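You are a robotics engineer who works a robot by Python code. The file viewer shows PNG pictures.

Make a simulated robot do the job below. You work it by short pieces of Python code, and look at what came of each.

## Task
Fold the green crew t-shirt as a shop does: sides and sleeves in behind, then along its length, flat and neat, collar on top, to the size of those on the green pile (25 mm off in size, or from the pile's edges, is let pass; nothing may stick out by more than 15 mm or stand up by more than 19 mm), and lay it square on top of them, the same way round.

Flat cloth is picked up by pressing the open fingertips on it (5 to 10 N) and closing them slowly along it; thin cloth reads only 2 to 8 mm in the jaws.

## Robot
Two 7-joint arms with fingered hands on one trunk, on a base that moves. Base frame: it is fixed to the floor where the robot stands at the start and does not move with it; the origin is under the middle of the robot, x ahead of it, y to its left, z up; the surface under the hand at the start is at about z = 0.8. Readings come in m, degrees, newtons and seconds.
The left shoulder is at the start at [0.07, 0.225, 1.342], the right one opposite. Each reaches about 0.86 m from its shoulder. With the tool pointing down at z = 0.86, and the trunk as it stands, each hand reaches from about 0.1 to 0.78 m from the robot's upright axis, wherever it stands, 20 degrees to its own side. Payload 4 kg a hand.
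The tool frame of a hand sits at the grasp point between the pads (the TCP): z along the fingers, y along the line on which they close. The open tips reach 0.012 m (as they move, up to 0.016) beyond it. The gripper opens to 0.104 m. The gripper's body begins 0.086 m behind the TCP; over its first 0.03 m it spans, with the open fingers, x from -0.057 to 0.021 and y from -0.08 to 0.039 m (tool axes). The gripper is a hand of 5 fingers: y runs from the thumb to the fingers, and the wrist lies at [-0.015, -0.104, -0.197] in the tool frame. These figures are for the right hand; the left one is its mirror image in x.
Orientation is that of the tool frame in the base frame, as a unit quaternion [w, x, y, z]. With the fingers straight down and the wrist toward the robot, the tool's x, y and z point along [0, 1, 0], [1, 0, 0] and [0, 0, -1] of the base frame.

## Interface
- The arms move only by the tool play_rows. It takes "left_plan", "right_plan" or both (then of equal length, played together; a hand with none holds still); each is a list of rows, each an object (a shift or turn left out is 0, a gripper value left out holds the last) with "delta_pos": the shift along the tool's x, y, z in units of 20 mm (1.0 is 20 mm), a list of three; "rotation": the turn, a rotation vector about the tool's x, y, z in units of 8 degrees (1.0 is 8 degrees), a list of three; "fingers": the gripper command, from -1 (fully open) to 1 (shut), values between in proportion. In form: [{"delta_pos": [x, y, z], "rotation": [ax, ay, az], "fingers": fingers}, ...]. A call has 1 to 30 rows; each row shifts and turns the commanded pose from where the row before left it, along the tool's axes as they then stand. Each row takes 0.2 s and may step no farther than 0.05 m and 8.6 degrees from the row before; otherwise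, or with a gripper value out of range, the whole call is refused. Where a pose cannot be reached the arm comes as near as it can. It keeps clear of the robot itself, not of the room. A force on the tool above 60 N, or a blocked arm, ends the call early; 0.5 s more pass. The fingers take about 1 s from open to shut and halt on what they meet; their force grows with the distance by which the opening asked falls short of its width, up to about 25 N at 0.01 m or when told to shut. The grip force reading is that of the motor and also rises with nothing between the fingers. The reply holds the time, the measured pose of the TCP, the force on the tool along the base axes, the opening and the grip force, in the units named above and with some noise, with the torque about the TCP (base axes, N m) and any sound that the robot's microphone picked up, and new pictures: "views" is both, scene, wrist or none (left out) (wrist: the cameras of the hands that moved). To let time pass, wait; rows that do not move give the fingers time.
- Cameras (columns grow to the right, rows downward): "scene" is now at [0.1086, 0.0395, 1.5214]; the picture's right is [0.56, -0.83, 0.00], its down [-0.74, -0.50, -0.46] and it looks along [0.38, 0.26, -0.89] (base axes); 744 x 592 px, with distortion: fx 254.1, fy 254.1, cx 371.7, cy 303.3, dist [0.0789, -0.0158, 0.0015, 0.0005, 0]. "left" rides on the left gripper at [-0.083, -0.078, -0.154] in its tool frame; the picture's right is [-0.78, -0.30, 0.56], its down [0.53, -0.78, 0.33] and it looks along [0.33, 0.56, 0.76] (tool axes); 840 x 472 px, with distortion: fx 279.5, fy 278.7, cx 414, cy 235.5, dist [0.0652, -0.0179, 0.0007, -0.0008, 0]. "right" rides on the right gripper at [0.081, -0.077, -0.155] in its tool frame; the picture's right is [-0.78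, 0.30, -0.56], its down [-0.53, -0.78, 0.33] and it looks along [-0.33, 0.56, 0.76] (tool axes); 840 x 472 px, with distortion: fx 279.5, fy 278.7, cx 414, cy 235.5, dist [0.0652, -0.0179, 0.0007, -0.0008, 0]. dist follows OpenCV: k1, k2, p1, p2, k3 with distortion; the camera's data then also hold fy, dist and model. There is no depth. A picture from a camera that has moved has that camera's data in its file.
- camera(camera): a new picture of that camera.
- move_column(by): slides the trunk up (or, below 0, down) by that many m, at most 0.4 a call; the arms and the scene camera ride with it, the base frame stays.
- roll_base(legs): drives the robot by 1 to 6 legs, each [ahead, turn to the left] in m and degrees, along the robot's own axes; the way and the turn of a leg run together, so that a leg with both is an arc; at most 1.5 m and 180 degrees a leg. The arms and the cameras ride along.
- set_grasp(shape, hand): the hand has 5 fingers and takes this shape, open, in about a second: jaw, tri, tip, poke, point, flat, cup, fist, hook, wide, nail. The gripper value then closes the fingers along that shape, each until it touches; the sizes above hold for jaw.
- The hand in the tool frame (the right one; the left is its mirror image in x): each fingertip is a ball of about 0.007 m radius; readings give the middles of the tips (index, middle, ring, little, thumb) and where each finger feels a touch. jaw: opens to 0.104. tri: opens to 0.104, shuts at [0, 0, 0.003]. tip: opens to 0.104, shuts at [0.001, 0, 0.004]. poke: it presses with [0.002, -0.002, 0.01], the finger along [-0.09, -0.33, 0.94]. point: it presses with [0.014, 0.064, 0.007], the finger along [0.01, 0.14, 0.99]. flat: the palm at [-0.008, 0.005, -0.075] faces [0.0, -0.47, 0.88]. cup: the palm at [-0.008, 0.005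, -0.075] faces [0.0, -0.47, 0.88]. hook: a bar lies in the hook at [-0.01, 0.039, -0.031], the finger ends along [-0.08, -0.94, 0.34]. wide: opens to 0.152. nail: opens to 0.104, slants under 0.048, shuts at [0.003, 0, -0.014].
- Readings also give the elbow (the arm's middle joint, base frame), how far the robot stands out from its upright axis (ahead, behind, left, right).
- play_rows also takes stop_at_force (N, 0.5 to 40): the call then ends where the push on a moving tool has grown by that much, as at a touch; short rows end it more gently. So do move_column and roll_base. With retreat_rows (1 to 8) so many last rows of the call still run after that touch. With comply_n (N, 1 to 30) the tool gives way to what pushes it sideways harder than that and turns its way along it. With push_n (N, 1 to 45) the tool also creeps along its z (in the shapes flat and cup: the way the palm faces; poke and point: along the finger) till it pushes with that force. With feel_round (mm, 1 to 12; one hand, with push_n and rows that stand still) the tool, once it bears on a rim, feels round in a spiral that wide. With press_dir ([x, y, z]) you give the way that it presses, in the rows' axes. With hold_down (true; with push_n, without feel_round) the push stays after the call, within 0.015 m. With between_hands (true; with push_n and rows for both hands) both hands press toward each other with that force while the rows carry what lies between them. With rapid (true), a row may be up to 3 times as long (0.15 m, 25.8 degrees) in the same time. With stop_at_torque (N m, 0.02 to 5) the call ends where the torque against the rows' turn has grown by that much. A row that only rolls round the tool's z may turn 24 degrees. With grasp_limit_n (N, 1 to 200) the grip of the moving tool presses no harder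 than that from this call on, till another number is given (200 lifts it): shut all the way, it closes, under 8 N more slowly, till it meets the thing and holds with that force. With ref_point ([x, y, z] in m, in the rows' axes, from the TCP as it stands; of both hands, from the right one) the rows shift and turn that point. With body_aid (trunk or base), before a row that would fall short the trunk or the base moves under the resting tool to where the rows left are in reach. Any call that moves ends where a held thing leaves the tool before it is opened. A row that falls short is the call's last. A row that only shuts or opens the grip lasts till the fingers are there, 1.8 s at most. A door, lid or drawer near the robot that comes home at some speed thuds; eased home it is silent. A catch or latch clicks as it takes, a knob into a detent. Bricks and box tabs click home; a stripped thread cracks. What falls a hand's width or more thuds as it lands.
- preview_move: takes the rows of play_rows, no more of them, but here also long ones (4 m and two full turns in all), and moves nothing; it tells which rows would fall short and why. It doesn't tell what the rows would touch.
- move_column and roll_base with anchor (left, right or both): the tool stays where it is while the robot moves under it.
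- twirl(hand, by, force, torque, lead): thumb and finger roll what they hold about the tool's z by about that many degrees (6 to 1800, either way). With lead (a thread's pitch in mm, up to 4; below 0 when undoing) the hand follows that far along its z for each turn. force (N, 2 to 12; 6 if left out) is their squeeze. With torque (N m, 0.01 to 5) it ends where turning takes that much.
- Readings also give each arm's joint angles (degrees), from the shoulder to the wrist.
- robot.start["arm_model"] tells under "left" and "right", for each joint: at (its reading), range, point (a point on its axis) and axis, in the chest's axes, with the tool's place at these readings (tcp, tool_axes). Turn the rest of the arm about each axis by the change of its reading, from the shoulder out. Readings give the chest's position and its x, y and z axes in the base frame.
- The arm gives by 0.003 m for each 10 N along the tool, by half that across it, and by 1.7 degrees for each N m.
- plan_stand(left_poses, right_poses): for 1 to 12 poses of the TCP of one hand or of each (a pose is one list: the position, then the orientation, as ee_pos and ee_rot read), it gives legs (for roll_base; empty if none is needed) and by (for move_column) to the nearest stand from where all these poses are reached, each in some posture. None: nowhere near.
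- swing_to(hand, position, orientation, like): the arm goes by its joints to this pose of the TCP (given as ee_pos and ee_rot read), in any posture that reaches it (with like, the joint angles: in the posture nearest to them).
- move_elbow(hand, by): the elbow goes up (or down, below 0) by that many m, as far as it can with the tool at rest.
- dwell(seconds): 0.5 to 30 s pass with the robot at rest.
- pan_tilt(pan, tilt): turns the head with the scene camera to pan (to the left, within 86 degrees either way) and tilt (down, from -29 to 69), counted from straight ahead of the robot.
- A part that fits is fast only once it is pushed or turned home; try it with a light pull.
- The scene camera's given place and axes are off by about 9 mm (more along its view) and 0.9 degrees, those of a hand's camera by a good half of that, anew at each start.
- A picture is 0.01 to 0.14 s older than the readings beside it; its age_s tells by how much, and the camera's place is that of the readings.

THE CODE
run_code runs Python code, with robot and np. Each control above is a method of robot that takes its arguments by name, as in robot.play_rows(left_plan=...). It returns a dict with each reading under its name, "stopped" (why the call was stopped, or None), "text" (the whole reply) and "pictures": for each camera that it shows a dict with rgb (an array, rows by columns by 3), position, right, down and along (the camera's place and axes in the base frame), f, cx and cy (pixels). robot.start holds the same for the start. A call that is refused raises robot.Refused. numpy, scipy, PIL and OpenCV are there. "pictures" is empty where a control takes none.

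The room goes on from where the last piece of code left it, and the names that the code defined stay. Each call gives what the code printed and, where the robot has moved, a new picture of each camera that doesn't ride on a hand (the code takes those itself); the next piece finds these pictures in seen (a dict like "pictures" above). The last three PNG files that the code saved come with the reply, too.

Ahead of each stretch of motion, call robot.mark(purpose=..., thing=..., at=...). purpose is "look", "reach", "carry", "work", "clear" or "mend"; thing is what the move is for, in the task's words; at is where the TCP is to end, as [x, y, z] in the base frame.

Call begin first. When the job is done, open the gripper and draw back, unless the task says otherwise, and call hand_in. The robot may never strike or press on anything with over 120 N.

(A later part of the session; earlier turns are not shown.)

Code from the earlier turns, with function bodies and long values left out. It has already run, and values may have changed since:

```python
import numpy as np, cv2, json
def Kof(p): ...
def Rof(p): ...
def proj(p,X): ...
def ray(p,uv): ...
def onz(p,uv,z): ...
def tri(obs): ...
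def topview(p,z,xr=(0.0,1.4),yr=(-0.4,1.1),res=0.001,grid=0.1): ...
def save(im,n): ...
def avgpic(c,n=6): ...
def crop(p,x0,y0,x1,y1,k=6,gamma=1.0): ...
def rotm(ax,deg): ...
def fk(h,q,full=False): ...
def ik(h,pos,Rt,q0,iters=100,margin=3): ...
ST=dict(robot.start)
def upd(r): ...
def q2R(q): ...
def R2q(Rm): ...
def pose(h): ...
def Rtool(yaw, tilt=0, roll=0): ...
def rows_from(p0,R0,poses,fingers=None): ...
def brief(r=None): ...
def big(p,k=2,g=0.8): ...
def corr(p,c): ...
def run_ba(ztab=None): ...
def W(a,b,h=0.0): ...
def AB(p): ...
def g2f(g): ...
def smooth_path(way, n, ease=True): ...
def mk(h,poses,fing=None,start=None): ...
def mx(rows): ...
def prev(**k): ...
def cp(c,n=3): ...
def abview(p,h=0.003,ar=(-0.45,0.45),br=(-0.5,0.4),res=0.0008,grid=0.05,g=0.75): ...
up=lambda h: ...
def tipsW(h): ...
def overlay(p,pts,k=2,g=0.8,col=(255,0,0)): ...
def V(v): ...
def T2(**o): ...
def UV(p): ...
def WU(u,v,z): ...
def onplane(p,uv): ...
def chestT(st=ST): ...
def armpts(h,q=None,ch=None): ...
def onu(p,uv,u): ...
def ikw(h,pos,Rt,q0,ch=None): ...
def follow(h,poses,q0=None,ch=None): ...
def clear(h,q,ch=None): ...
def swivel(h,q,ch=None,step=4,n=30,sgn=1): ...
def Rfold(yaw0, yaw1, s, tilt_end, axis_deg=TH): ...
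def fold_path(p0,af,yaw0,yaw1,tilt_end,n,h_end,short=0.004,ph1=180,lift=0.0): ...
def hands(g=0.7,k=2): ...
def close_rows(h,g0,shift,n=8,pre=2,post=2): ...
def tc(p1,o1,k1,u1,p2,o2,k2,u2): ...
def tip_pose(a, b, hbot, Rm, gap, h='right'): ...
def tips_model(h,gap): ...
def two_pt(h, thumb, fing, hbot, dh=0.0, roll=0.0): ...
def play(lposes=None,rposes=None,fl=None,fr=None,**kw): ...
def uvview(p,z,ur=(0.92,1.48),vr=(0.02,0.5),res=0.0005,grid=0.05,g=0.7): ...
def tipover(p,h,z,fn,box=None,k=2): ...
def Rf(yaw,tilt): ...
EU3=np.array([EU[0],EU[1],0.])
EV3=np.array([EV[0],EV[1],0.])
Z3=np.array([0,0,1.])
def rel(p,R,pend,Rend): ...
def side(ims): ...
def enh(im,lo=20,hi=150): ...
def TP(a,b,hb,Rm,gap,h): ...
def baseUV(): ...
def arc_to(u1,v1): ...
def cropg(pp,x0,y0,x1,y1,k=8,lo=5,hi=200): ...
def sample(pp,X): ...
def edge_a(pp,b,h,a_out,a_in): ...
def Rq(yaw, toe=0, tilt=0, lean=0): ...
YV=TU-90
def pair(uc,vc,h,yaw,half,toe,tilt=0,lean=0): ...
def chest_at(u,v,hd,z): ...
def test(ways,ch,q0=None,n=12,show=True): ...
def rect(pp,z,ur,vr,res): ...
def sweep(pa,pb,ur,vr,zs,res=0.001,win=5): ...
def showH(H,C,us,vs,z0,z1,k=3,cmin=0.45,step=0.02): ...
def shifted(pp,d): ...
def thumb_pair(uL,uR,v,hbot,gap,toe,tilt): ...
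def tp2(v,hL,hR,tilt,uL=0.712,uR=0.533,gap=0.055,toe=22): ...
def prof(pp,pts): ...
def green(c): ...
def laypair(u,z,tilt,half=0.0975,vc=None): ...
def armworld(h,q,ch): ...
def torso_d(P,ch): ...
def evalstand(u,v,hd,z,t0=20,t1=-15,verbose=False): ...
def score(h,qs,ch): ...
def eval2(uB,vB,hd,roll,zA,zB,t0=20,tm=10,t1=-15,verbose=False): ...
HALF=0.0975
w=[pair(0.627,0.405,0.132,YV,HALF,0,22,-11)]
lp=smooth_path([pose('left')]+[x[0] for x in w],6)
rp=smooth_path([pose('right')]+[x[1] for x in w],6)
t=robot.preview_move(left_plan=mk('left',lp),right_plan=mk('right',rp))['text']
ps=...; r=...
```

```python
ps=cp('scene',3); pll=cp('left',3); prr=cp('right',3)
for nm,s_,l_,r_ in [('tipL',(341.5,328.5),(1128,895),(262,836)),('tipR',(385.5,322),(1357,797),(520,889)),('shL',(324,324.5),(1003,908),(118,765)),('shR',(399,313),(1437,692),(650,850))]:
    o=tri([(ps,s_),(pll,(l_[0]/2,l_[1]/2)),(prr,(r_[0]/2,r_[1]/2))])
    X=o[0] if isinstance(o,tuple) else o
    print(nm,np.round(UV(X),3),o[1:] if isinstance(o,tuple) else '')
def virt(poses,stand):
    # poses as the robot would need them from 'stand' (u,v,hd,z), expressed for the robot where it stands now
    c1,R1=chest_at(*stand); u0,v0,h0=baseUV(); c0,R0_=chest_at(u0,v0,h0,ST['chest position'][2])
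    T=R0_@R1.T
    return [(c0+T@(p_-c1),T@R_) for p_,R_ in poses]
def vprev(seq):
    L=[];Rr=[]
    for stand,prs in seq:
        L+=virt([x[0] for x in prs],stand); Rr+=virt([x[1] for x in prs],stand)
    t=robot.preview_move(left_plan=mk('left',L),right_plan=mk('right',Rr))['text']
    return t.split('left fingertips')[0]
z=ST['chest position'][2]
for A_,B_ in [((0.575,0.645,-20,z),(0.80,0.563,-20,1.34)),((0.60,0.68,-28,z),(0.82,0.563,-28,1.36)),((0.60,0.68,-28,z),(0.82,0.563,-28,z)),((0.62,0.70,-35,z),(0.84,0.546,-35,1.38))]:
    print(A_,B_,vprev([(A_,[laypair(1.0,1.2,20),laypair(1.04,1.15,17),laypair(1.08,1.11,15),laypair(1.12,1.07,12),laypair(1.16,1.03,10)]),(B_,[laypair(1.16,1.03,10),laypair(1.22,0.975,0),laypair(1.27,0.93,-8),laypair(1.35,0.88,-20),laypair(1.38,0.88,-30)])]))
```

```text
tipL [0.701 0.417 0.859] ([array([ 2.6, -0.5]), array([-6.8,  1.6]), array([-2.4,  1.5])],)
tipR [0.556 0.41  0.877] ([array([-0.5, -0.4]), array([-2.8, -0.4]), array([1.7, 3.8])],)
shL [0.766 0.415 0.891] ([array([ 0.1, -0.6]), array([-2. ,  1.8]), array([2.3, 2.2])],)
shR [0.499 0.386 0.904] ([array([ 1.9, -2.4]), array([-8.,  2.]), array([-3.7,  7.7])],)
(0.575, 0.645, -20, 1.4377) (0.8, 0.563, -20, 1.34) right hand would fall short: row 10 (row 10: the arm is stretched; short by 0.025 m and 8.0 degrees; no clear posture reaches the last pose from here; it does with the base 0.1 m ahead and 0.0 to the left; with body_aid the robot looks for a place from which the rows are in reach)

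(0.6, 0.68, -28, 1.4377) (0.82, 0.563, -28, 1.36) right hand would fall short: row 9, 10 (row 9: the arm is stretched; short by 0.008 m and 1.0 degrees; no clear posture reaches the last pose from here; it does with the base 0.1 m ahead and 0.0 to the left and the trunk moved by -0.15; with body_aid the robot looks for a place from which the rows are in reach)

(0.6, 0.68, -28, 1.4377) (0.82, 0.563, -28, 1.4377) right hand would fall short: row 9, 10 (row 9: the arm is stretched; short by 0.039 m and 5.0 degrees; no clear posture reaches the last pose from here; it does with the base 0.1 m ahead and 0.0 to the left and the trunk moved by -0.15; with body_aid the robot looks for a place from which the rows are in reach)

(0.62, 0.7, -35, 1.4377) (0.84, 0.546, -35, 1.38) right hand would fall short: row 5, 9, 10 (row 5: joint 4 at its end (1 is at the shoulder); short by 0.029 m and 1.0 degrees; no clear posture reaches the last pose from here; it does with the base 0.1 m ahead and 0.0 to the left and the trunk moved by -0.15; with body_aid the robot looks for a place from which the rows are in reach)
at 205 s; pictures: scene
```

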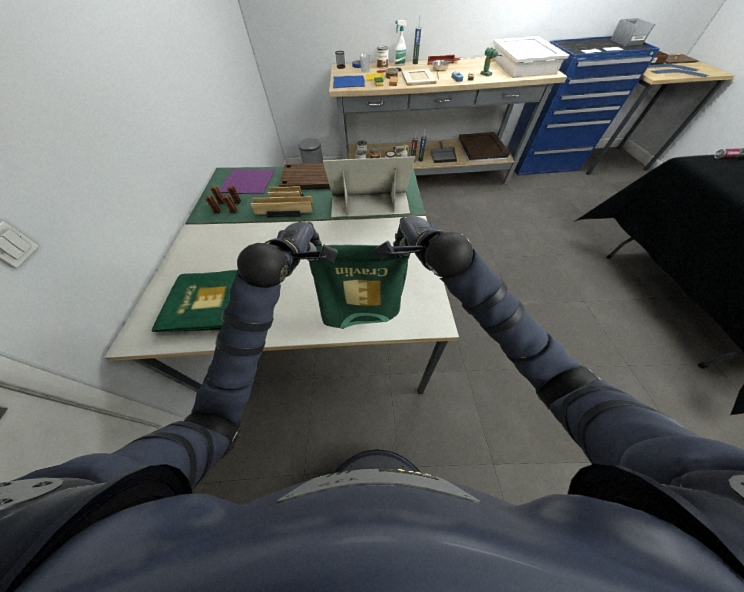

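```python
z=ST['chest position'][2]
for A_,B_ in [((0.585,0.65,-20,z),(0.86,0.55,-20,1.34)),((0.585,0.65,-20,z),(0.88,0.543,-20,1.38)),((0.60,0.66,-24,z),(0.87,0.54,-24,1.34)),((0.585,0.64,-15,z),(0.87,0.563,-15,1.34))]:
    print(A_,B_,vprev([(A_,[laypair(1.0,1.206,20),laypair(1.04,1.15,17),laypair(1.08,1.11,15),laypair(1.12,1.07,12),laypair(1.15,1.04,10)]),(B_,[laypair(1.15,1.04,10),laypair(1.22,0.975,0),laypair(1.27,0.93,-8),laypair(1.35,0.88,-20),laypair(1.38,0.88,-30)])]))
A_=(0.585,0.65,-20,z)
tgt=laypair(0.99,1.206,20); tL=virt([tgt[0]],A_)[0]; tR=virt([tgt[1]],A_)[0]
def pair_path(P0,P1,n):
    # move both hands as one rigid piece
    c0=(P0[0][0]+P0[1][0])/2; c1=(P1[0][0]+P1[1][0])/2
    cs=smooth_path([(c0,P0[1][1]),(c1,P1[1][1])],n); L=[];Rr=[]
    lL=smooth_path([P0[0],P1[0]],n)
    for (c,Rm),(pl_,Rl) in zip(cs,lL):
        t=np.linalg.norm(c-c0)/max(np.linalg.norm(c1-c0),1e-9)
        d=(1-t)*(P0[0][0]-c0)+t*(P1[0][0]-c1); d*= ((1-t)*np.linalg.norm(P0[0][0]-c0)+t*np.linalg.norm(P1[0][0]-c1))/np.linalg.norm(d)
        L.append((c+d,Rl)); Rr.append((c-d,Rm))
    return L,Rr
lp,rp=pair_path((pose('left'),pose('right')),(tL,tR),16)
print(prev(left_plan=mk('left',lp),right_plan=mk('right',rp)))
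print(np.round(UV(tL[0]),3),np.round(UV(tR[0]),3))
for h,pp in (('left',lp),('right',rp)):
    qs=follow(h,pp); print(h,[np.round(q).astype(int).tolist() for q,e in qs[3::4]])
```

```text
(0.585, 0.65, -20, 1.4377) (0.86, 0.55, -20, 1.34) every row is in reach

(0.585, 0.65, -20, 1.4377) (0.88, 0.543, -20, 1.38) left hand would fall short: row 6 (row 6: the arm would meet the robot's body; short by 0.004 m and 0.0 degrees; another posture of the arm reaches the last pose; with body_aid the robot looks for a place from which the rows are in reach)

(0.6, 0.66, -24, 1.4377) (0.87, 0.54, -24, 1.34) every row is in reach

(0.585, 0.64, -15, 1.4377) (0.87, 0.563, -15, 1.34) every row is in reach

{'left_plan': (np.float64(0.025), np.float64(1.4)), 'right_plan': (np.float64(0.023), np.float64(1.4))} every row is in reach
left fingertips at the last pose, as now bent (base frame): [[0.171, 0.632, 1.207], [0.178, 0.64, 1.204], [0.187, 0.656, 1.203], [0.199, 0.668, 1.212], [0.159, 0.645, 1.203]]
right fingertips at the last pose, as now bent (base frame): [[0.03, 0.509, 1.205], [0.016, 0.495, 1.2], [0.004, 0.488, 1.201], [-0.011, 0.477, 1.211], [0.014, 0.518, 1.198]]
None
[0.421 0.509 1.206] [0.235 0.448 1.206]
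left [[20, 4, -27, 121, -11, -82, 35], [21, -8, -39, 115, -30, -88, 44], [22, -20, -50, 102, -44, -93, 55], [42, -20, -67, 89, -27, -108, 79]]
right [[30, 31, -32, 118, 20, -68, 41], [25, 47, -24, 117, 41, -56, 30], [20, 62, -19, 109, 68, -43, 10], [16, 68, -14, 101, 90, -42, -11]]
at 205 s; pictures: scene
```

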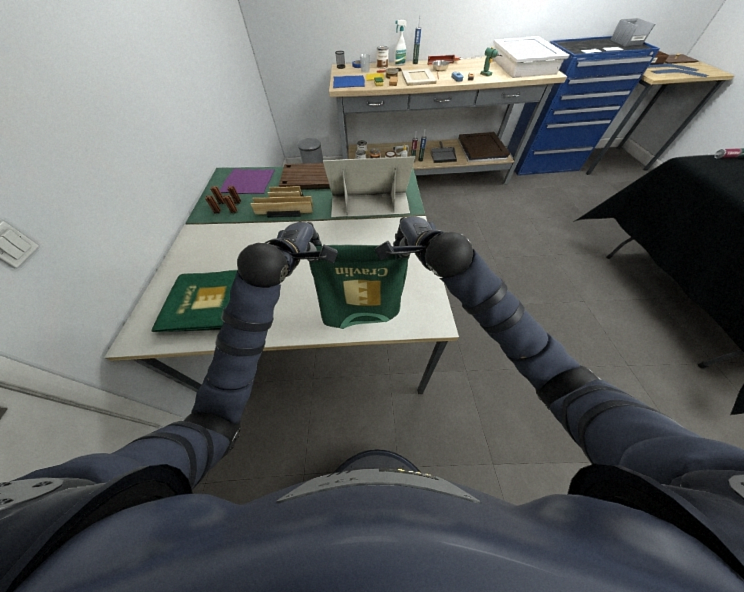

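```python
L_,t_,h_=arc_to(0.585,0.655); print(L_,t_,h_)
r=robot.roll_base(legs=[[L_,t_],[0,-56-h_]]); upd(r); brief(r); print(baseUV())
for h in ['left','right']: print(h,np.round(UV(pose(h)[0]),4))
hands()
```

```text
0.3371691226302573 -4.4016493403711365 -97.30164934037114
t 209.1 stopped None base [0.2597, 0.8402, -30.8] chest [0.258, 0.8424, 1.4377]
left [0.8237 0.6626 1.2072] F [0.1, -0.4, -0.2] gap 0.0039 grip 24.2 q [20.3, 12.9, -17.5, 120.7, 4.2, -77.0, 29.1]
right [0.7324 0.4902 1.2073] F [0.7, 0.3, 0.1] gap 0.0 grip 25.5 q [33.5, 20.2, -38.2, 114.6, 7.5, -74.7, 45.9]
(np.float64(0.5927233462983993), np.float64(0.6496608074625002), -56.0)
left [1.0274 0.2488 1.2072]
right [0.8714 0.1317 1.2073]
at 210 s; pictures: scene, l.png, r.png
```

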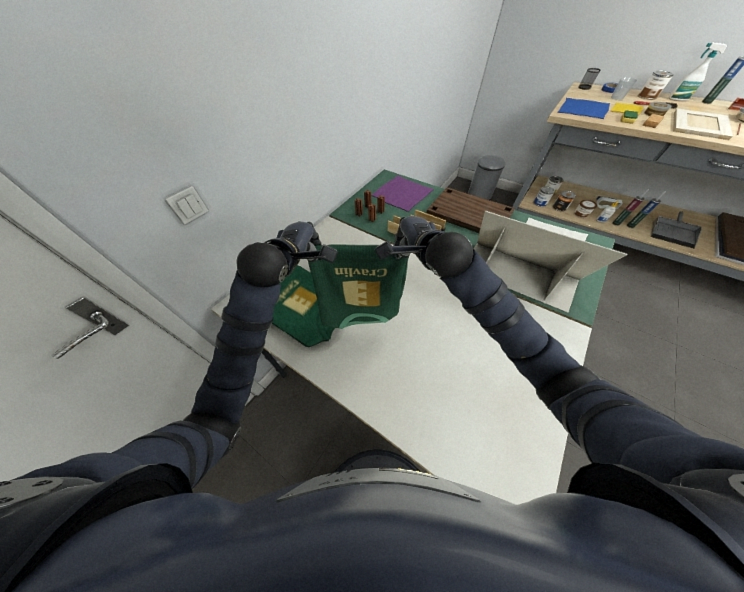

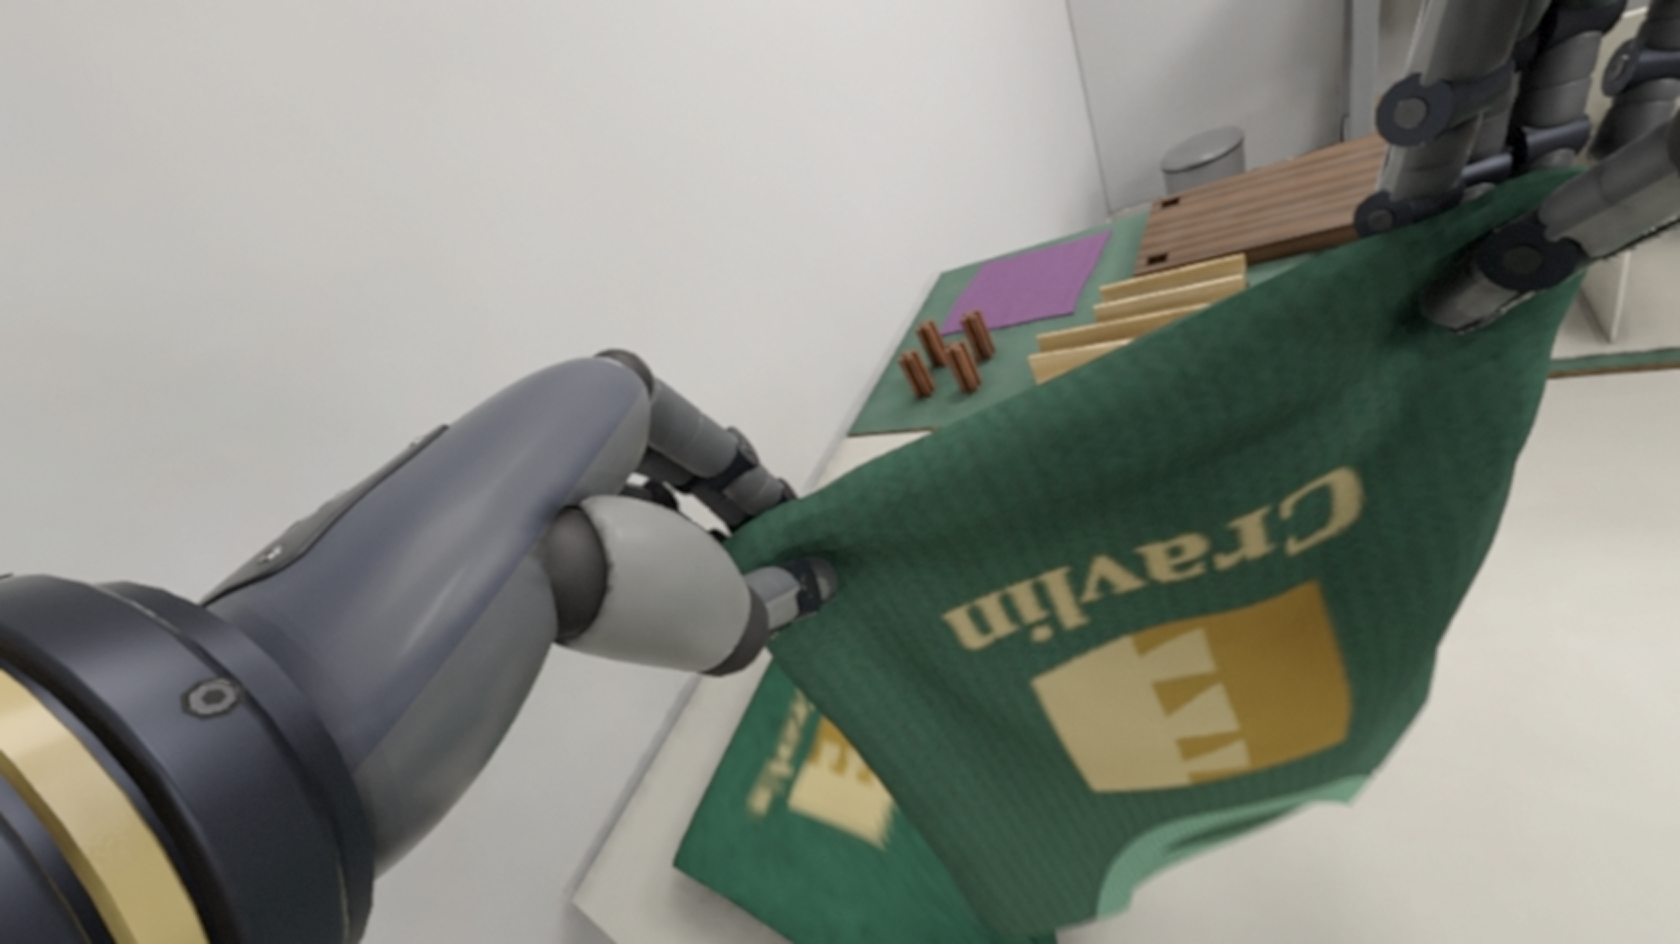

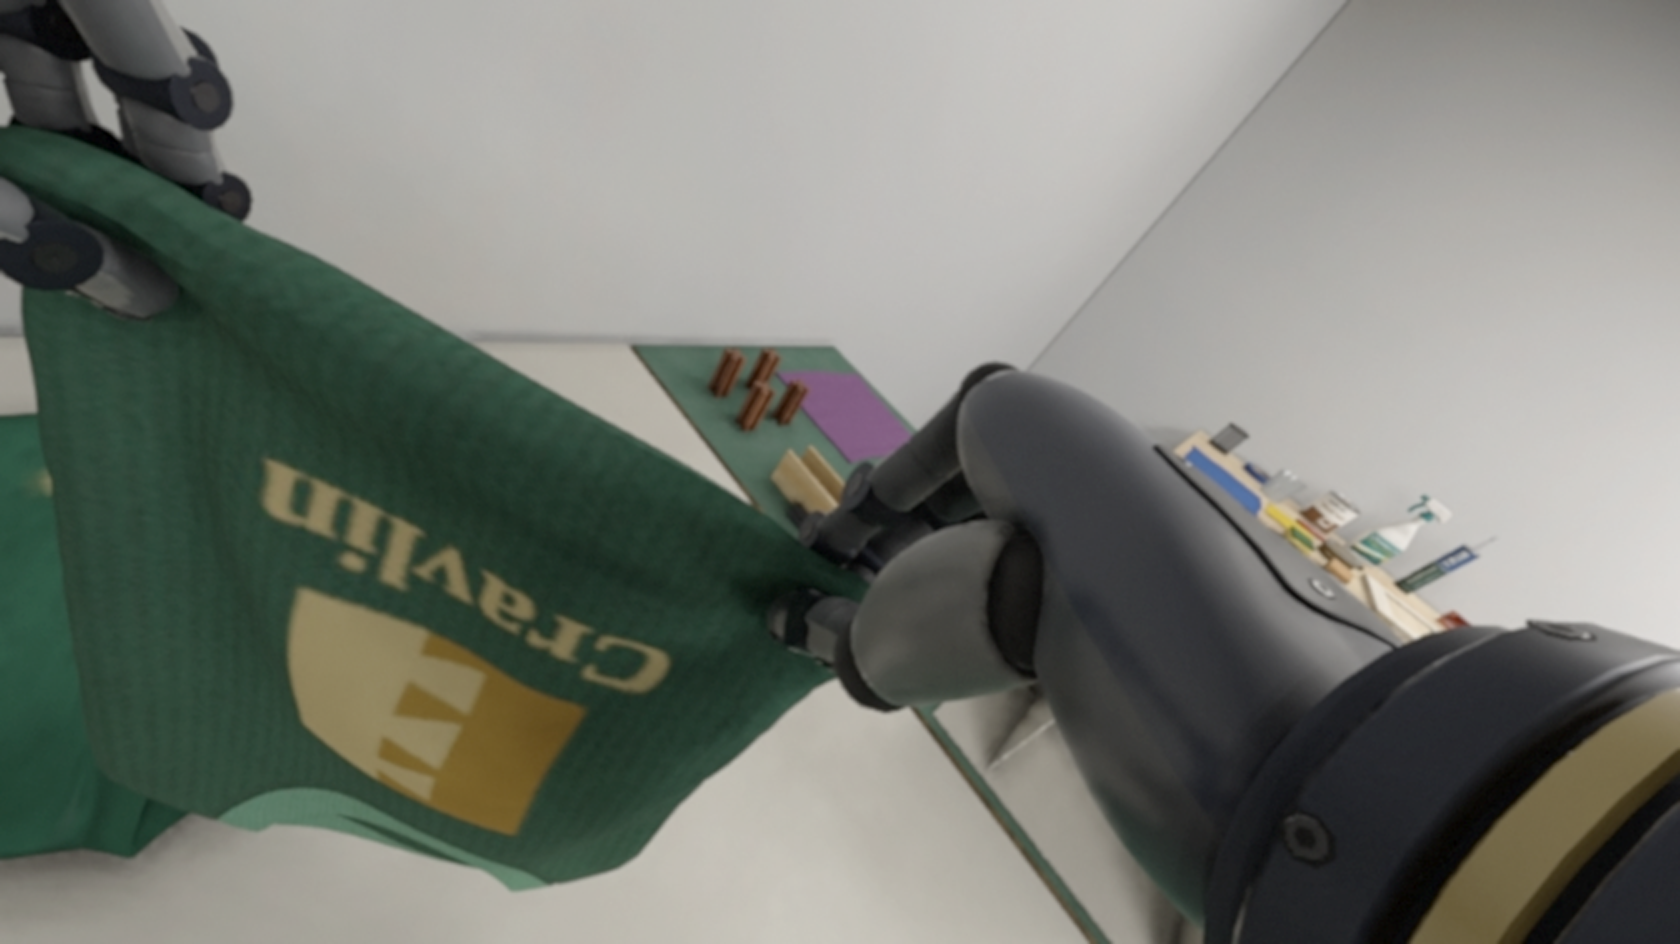

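```python
u0,v0,h0=baseUV(); z=ST['chest position'][2]
cur=(pose('left'),pose('right'))
mid=[[ (lambda a,b:(a,b))(*x) for x in zip(*pair_path(cur,laypair(0.99,1.2,20),4))]][0]
print(vprev([((u0,v0,-38,z),[cur]),((u0,v0,-20,z),[cur]+mid)]))
r=robot.roll_base(legs=[[0,-20-h0]],anchor='both'); upd(r); brief(r); print(baseUV())
for h in ['left','right']: print(h,np.round(UV(pose(h)[0]),4))
if r['stopped'] is None:
    lp,rp=pair_path((pose('left'),pose('right')),laypair(0.99,1.2,20),18)
    t=robot.preview_move(left_plan=mk('left',lp),right_plan=mk('right',rp))['text']; print(t[:300])
    if t.startswith('every row'):
        r=play(lp,rp); brief(r)
        for h in ['left','right']: print(h,np.round(UV(pose(h)[0]),4))
hands()
```

```text
every row is in reach

t 215.2 stopped None base [0.2574, 0.845, -3.3] chest [0.2576, 0.8417, 1.4377]
left [0.8211 0.6551 1.2074] F [-0.3, 0.8, 0.6] gap 0.0039 grip 25.0 q [33.8, -9.8, -38.9, 94.7, 4.9, -66.8, 23.3]
right [0.7277 0.4844 1.2072] F [1.5, 0.7, 0.5] gap 0.0 grip 24.9 q [-1.1, 49.3, -2.9, 136.5, 10.9, -76.1, 60.6]
(np.float64(0.5926859846772399), np.float64(0.6549832696849368), -28.5)
left [1.0219 0.2431 1.2074]
right [0.8647 0.1285 1.2072]
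every row is in reach
left fingertips at the last pose, as now bent (base frame): [[0.768, 0.717, 1.2], [0.761, 0.727, 1.198], [0.75, 0.739, 1.197], [0.741, 0.754, 1.206], [0.752, 0.709, 1.196]]
right fingertips at the last pose, as now bent (base frame): [[0.844, 0.547, 1.198], [0.852, 0.529, 1.194
t 219.8 stopped None base [0.2574, 0.845, -3.4] chest [0.2577, 0.8417, 1.4379]
left [0.7567 0.7129 1.1997] F [1.7, -1.8, 0.3] gap 0.0039 grip 24.6 q [43.0, -11.2, -66.6, 96.2, -25.0, -114.7, 83.1]
right [0.8429 0.5382 1.2004] F [1.1, 0.5, -1.7] gap 0.0 grip 25.2 q [32.6, 53.0, -25.0, 95.8, 82.0, -50.3, -13.0]
left [0.9882 0.3229 1.1997]
right [0.9918 0.1281 1.2004]
at 220 s; pictures: scene, l.png, r.png
```

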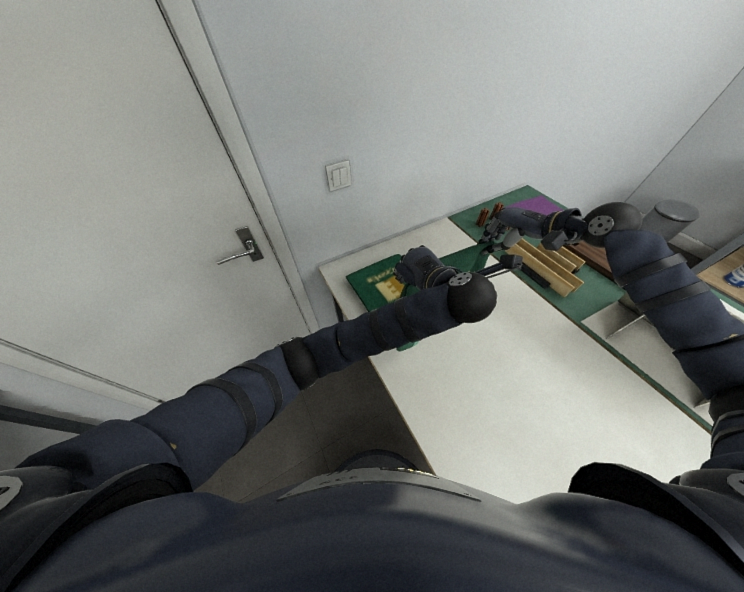

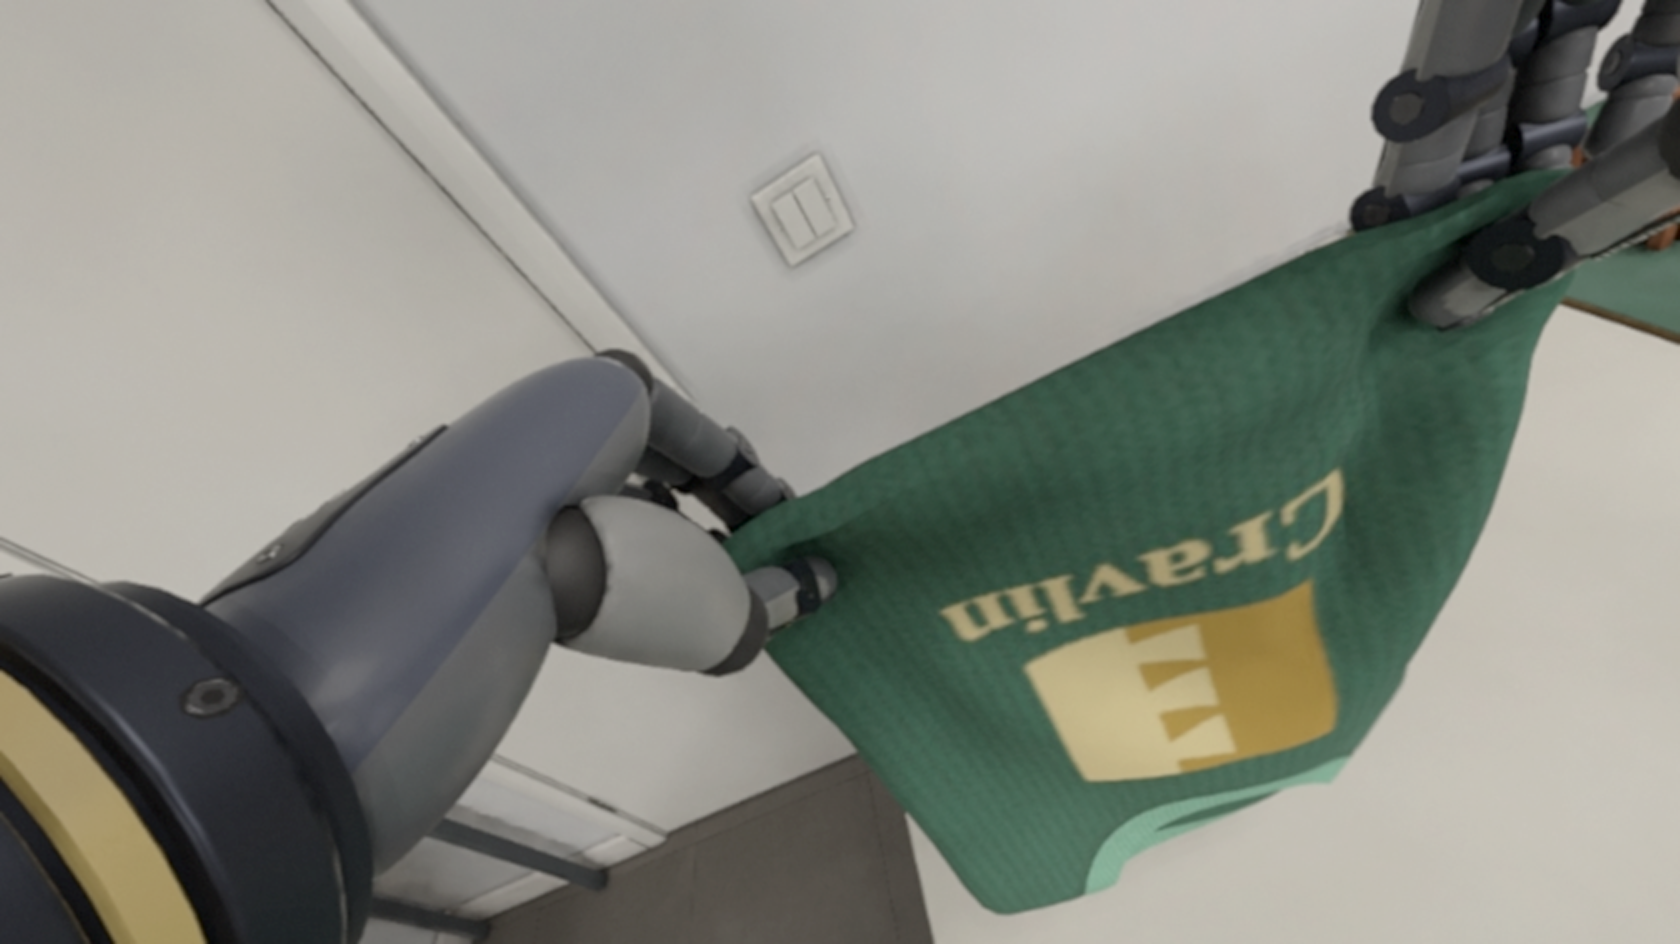

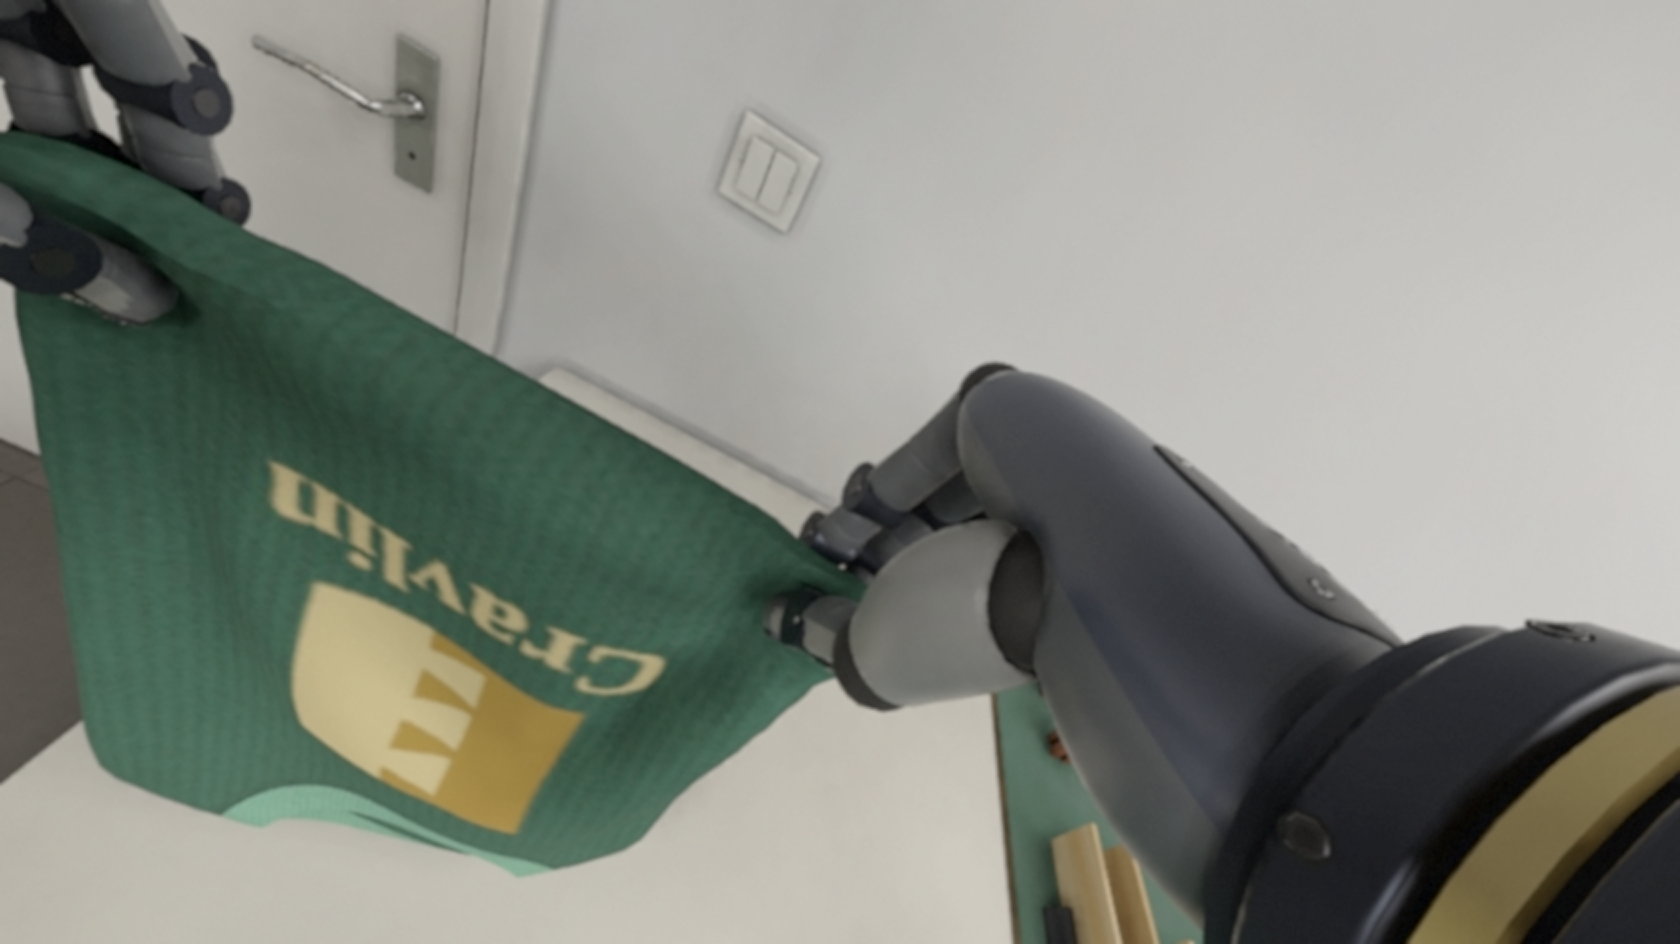

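```python
ps=cp('scene',3); pll=cp('left',3); prr=cp('right',3)
save(big(pll,2,0.7),'l.png'); save(big(prr,2,0.7),'r.png')
# view of the hanging plane
def planeview(pp,u,vr=(0.04,0.42),zr=(0.8,1.24),res=0.0006):
    vs=np.arange(vr[1],vr[0],-res); zs_=np.arange(zr[1],zr[0],-res); Zg,Vg=np.meshgrid(zs_,vs,indexing='ij')
    X=u*EU3+Vg[...,None]*EV3+Zg[...,None]*Z3
    uv=proj(pp,X.reshape(-1,3)).reshape(Zg.shape+(2,)).astype(np.float32)
    im=cv2.remap(np.array(pp['rgb']).astype(np.uint8),uv[...,0],uv[...,1],cv2.INTER_LINEAR); im=(255*(im/255.)**0.7).astype(np.uint8)
    for v in np.arange(np.ceil(vr[0]/0.04)*0.04,vr[1],0.04):
        j=int((vr[1]-v)/res); cv2.line(im,(j,0),(j,im.shape[0]),(200,200,0),1); cv2.putText(im,'%.2f'%v,(j+2,12),cv2.FONT_HERSHEY_SIMPLEX,0.4,(255,0,0),1)
    for z_ in np.arange(np.ceil(zr[0]/0.04)*0.04,zr[1],0.04):
        i=int((zr[1]-z_)/res); cv2.line(im,(0,i),(im.shape[1],i),(200,200,0),1); cv2.putText(im,'%.2f'%z_,(2,i-2),cv2.FONT_HERSHEY_SIMPLEX,0.4,(255,0,0),1)
    return im
save(side([planeview(pll,0.99),planeview(prr,0.99)]),'a.png')
def multi(ways,n):
    return smooth_path([pose('left')]+[x[0] for x in ways],n),smooth_path([pose('right')]+[x[1] for x in ways],n)
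w=[laypair(0.999,1.168,20),laypair(1.022,1.138,19),laypair(1.062,1.114,17),laypair(1.12,1.075,14)]
lp,rp=multi(w,16)
print(prev(left_plan=mk('left',lp),right_plan=mk('right',rp)))
```

```text
{'left_plan': (np.float64(0.015), np.float64(0.6)), 'right_plan': (np.float64(0.015), np.float64(0.6))} every row is in reach
left fingertips at the last pose, as now bent (base frame): [[0.884, 0.775, 1.075], [0.878, 0.785, 1.072], [0.866, 0.797, 1.072], [0.858, 0.812, 1.081], [0.868, 0.767, 1.072]]
right fingertips at the last pose, as now bent (base frame): [[0.96, 0.603, 1.072], [0.967, 0.585, 1.068], [0.971, 0.571, 1.07], [0.98, 0.555, 1.079], [0.945, 0.593, 1.068]]
None
at 220 s; pictures: scene, l.png, r.png, a.png
```

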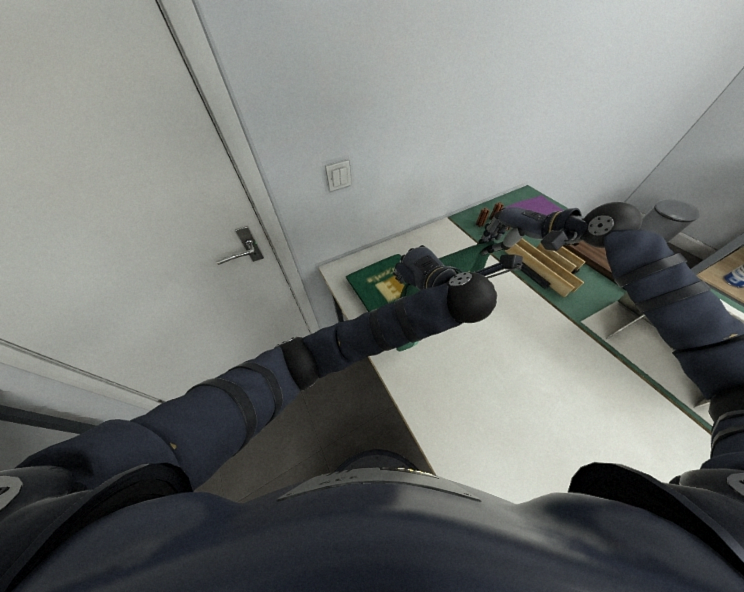

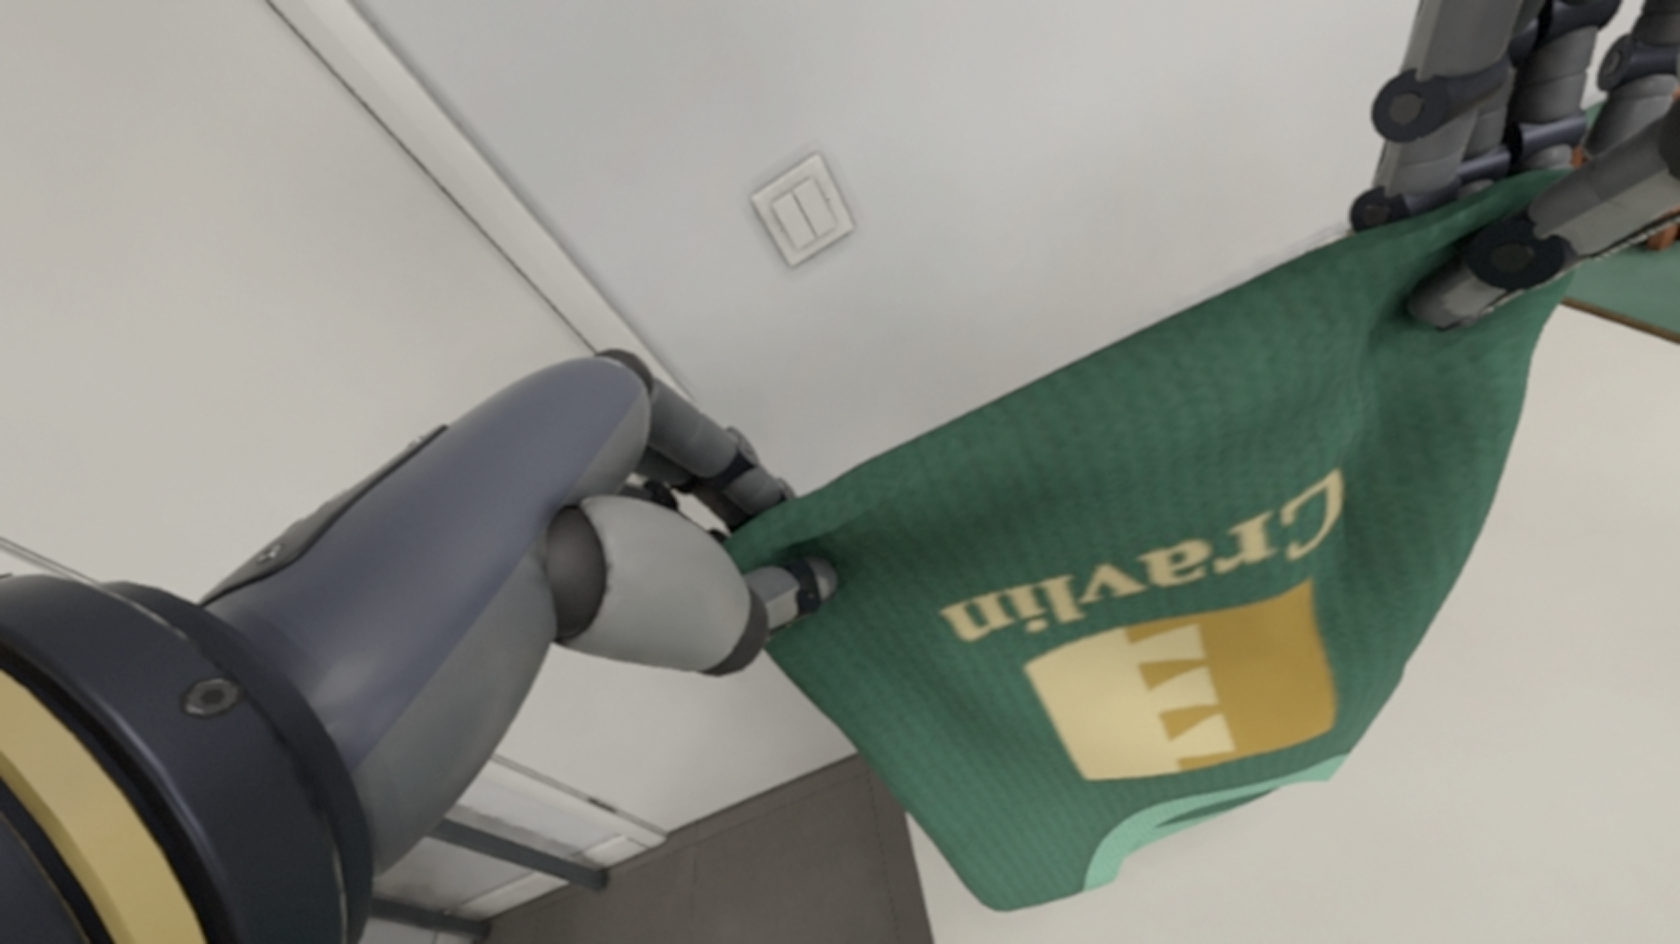

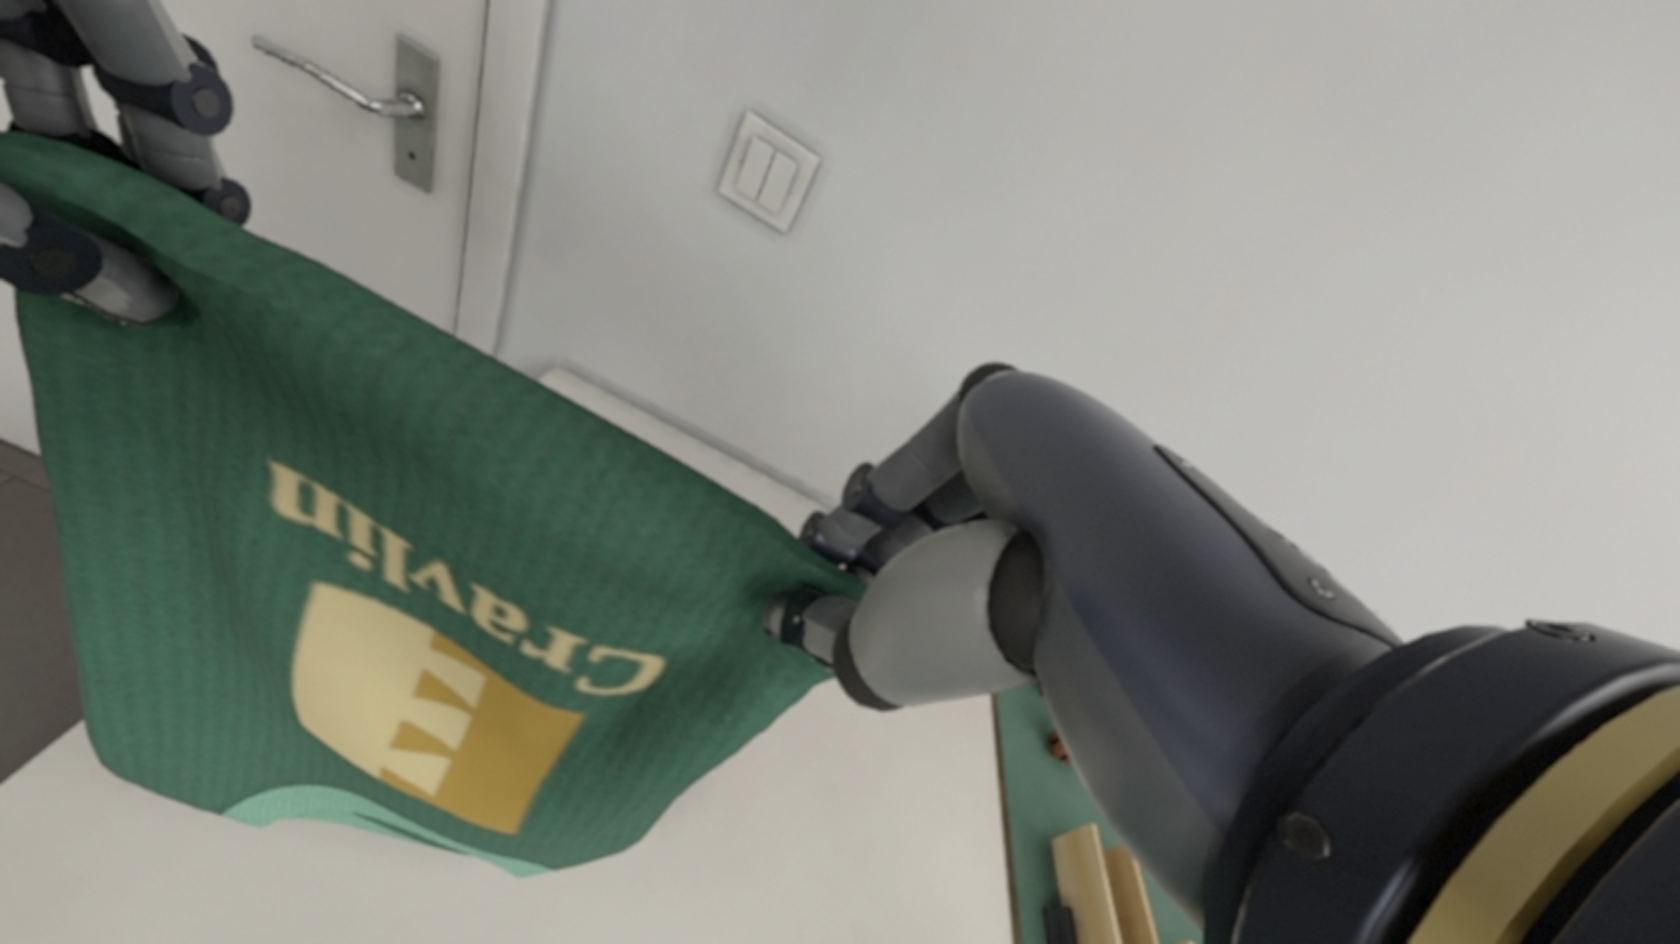

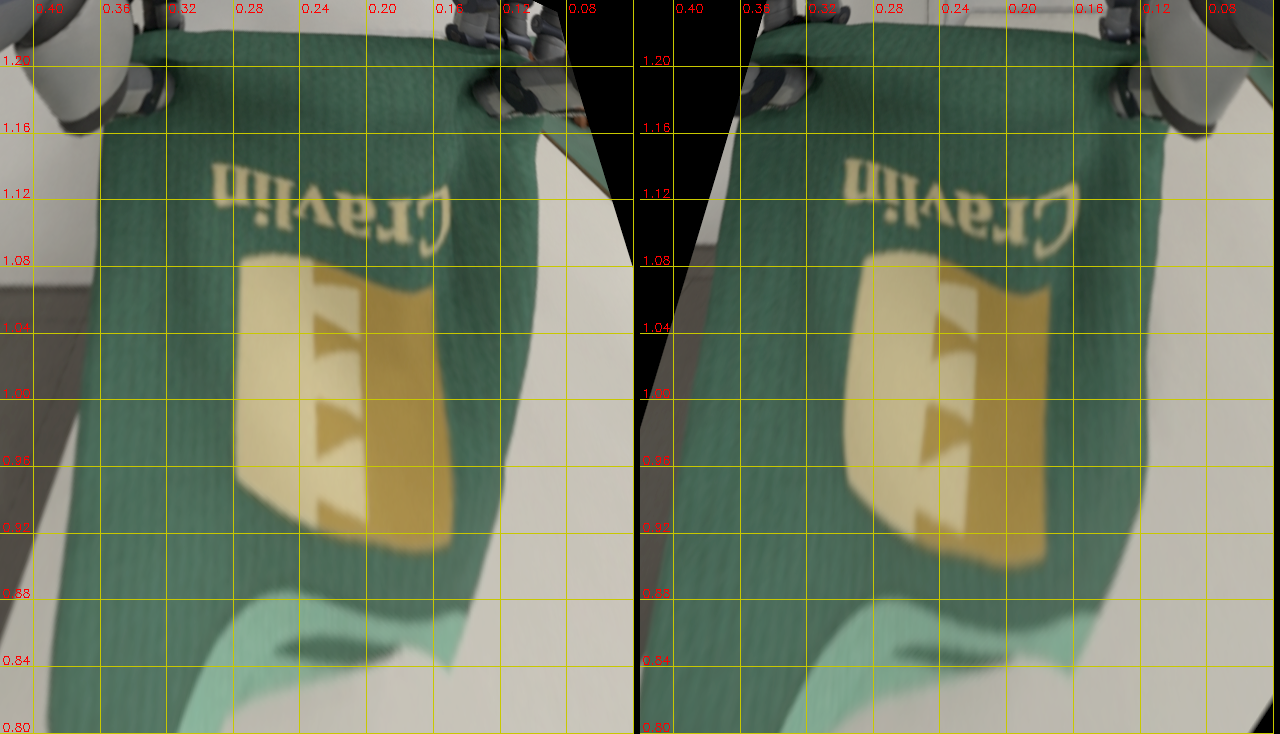

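```python
for nm,l_,r_ in [('tipL',(1112,881),(264,826)),('tipR',(1331,780),(520,877)),('shL',(995,908),(103,768)),('shR',(1404,670),(640,838)),('print TL',(1025,664),(317,583)),('print TR',(1311,579),(585,713)),('print BL',(1085,779),(302,724)),('print BR',(1335,727),(517,833))]:
    o=tri([(pll,(l_[0]/2,l_[1]/2)),(prr,(r_[0]/2,r_[1]/2))])
    print(nm,np.round(UV(o[0]),3),np.round(o[1],1).tolist())
save(cropg(ps,330,230,520,370,7,0,160),'s.png')
```

```text
tipL [0.964 0.294 0.878] [[-0.5, -0.9], [-0.7, 1.0]]
tipR [0.976 0.161 0.89 ] [[-0.8, -0.9], [-0.4, 1.0]]
shL [0.959 0.359 0.912] [[0.1, 0.2], [0.2, -0.3]]
shR [0.995 0.113 0.945] [[-1.4, -1.2], [-0.5, 1.4]]
print TL [0.978 0.274 1.107] [[-0.6, -0.9], [-0.7, 1.0]]
print TR [0.973 0.174 1.102] [[-1.6, -1.6], [-0.8, 1.8]]
print BL [0.972 0.277 1.005] [[-0.5, -0.8], [-0.6, 0.9]]
print BR [0.96  0.175 1.008] [[-1.2, -1.2], [-0.6, 1.4]]
at 220 s; pictures: s.png
```

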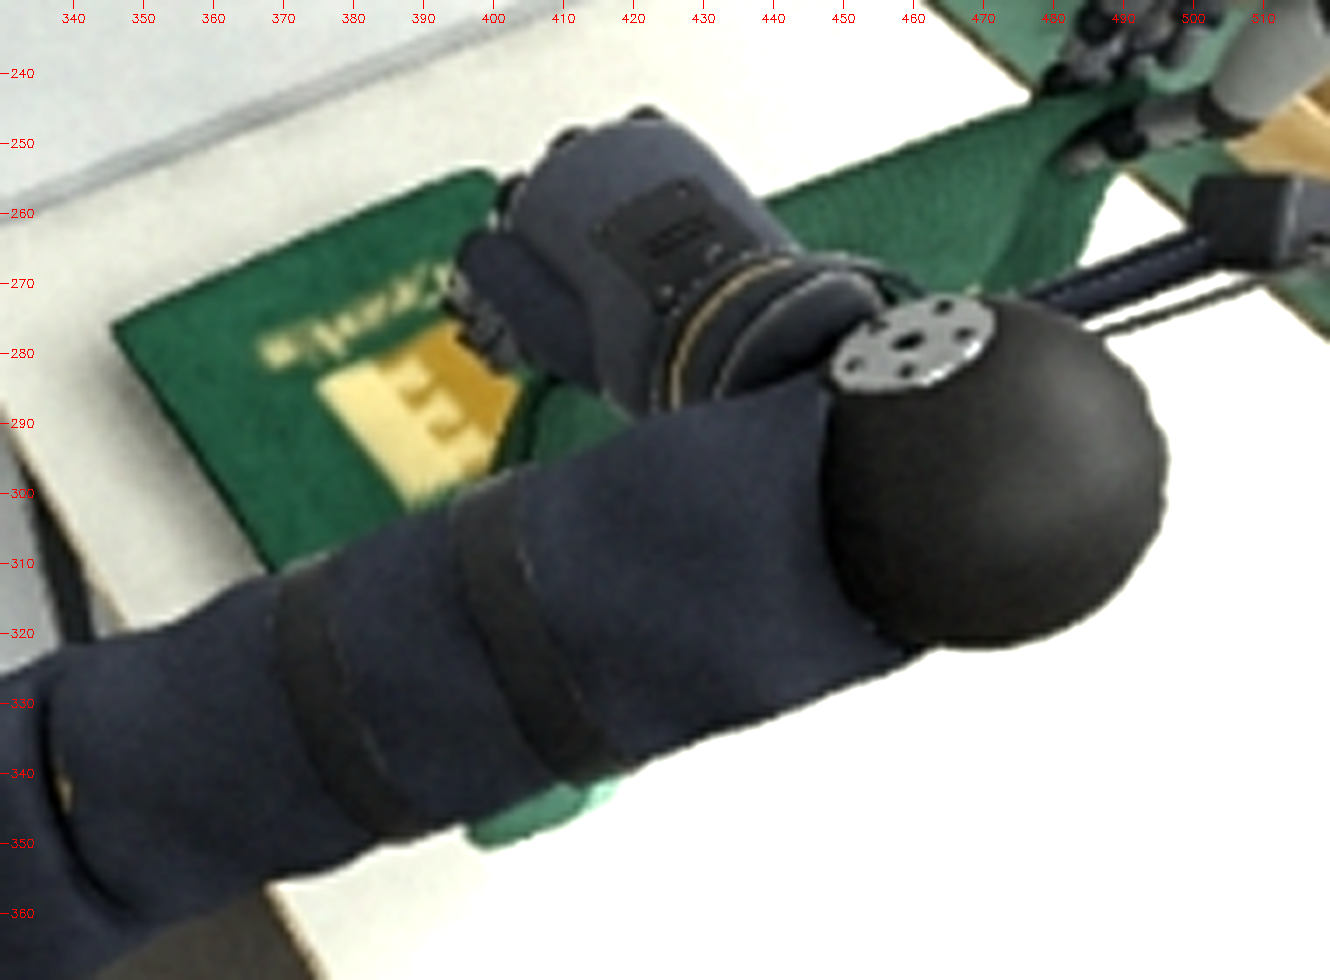

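```python
robot.mark(purpose='carry',thing='folded green t-shirt (onto the pile)',at=[float(x) for x in laypair(1.35,0.88,-15)[1][0]])
r=play(lp,rp); brief(r)
ps=cp('scene',3); save(cropg(ps,320,220,520,380,7,0,180),'s.png')
hands()
```

```text
t 224.0 stopped None base [0.2574, 0.845, -3.4] chest [0.2579, 0.8419, 1.4378]
left [0.8739 0.7715 1.0757] F [0.9, -0.6, 1.8] gap 0.0039 grip 25.3 q [53.8, 2.8, -77.4, 76.2, 0.2, -88.4, 102.1]
right [0.9593 0.5947 1.0742] F [0.9, 1.9, -1.5] gap 0.0 grip 25.2 q [48.1, 26.5, -35.8, 54.5, 75.9, -47.7, -30.9]
at 224 s; pictures: scene, s.png, l.png, r.png
```

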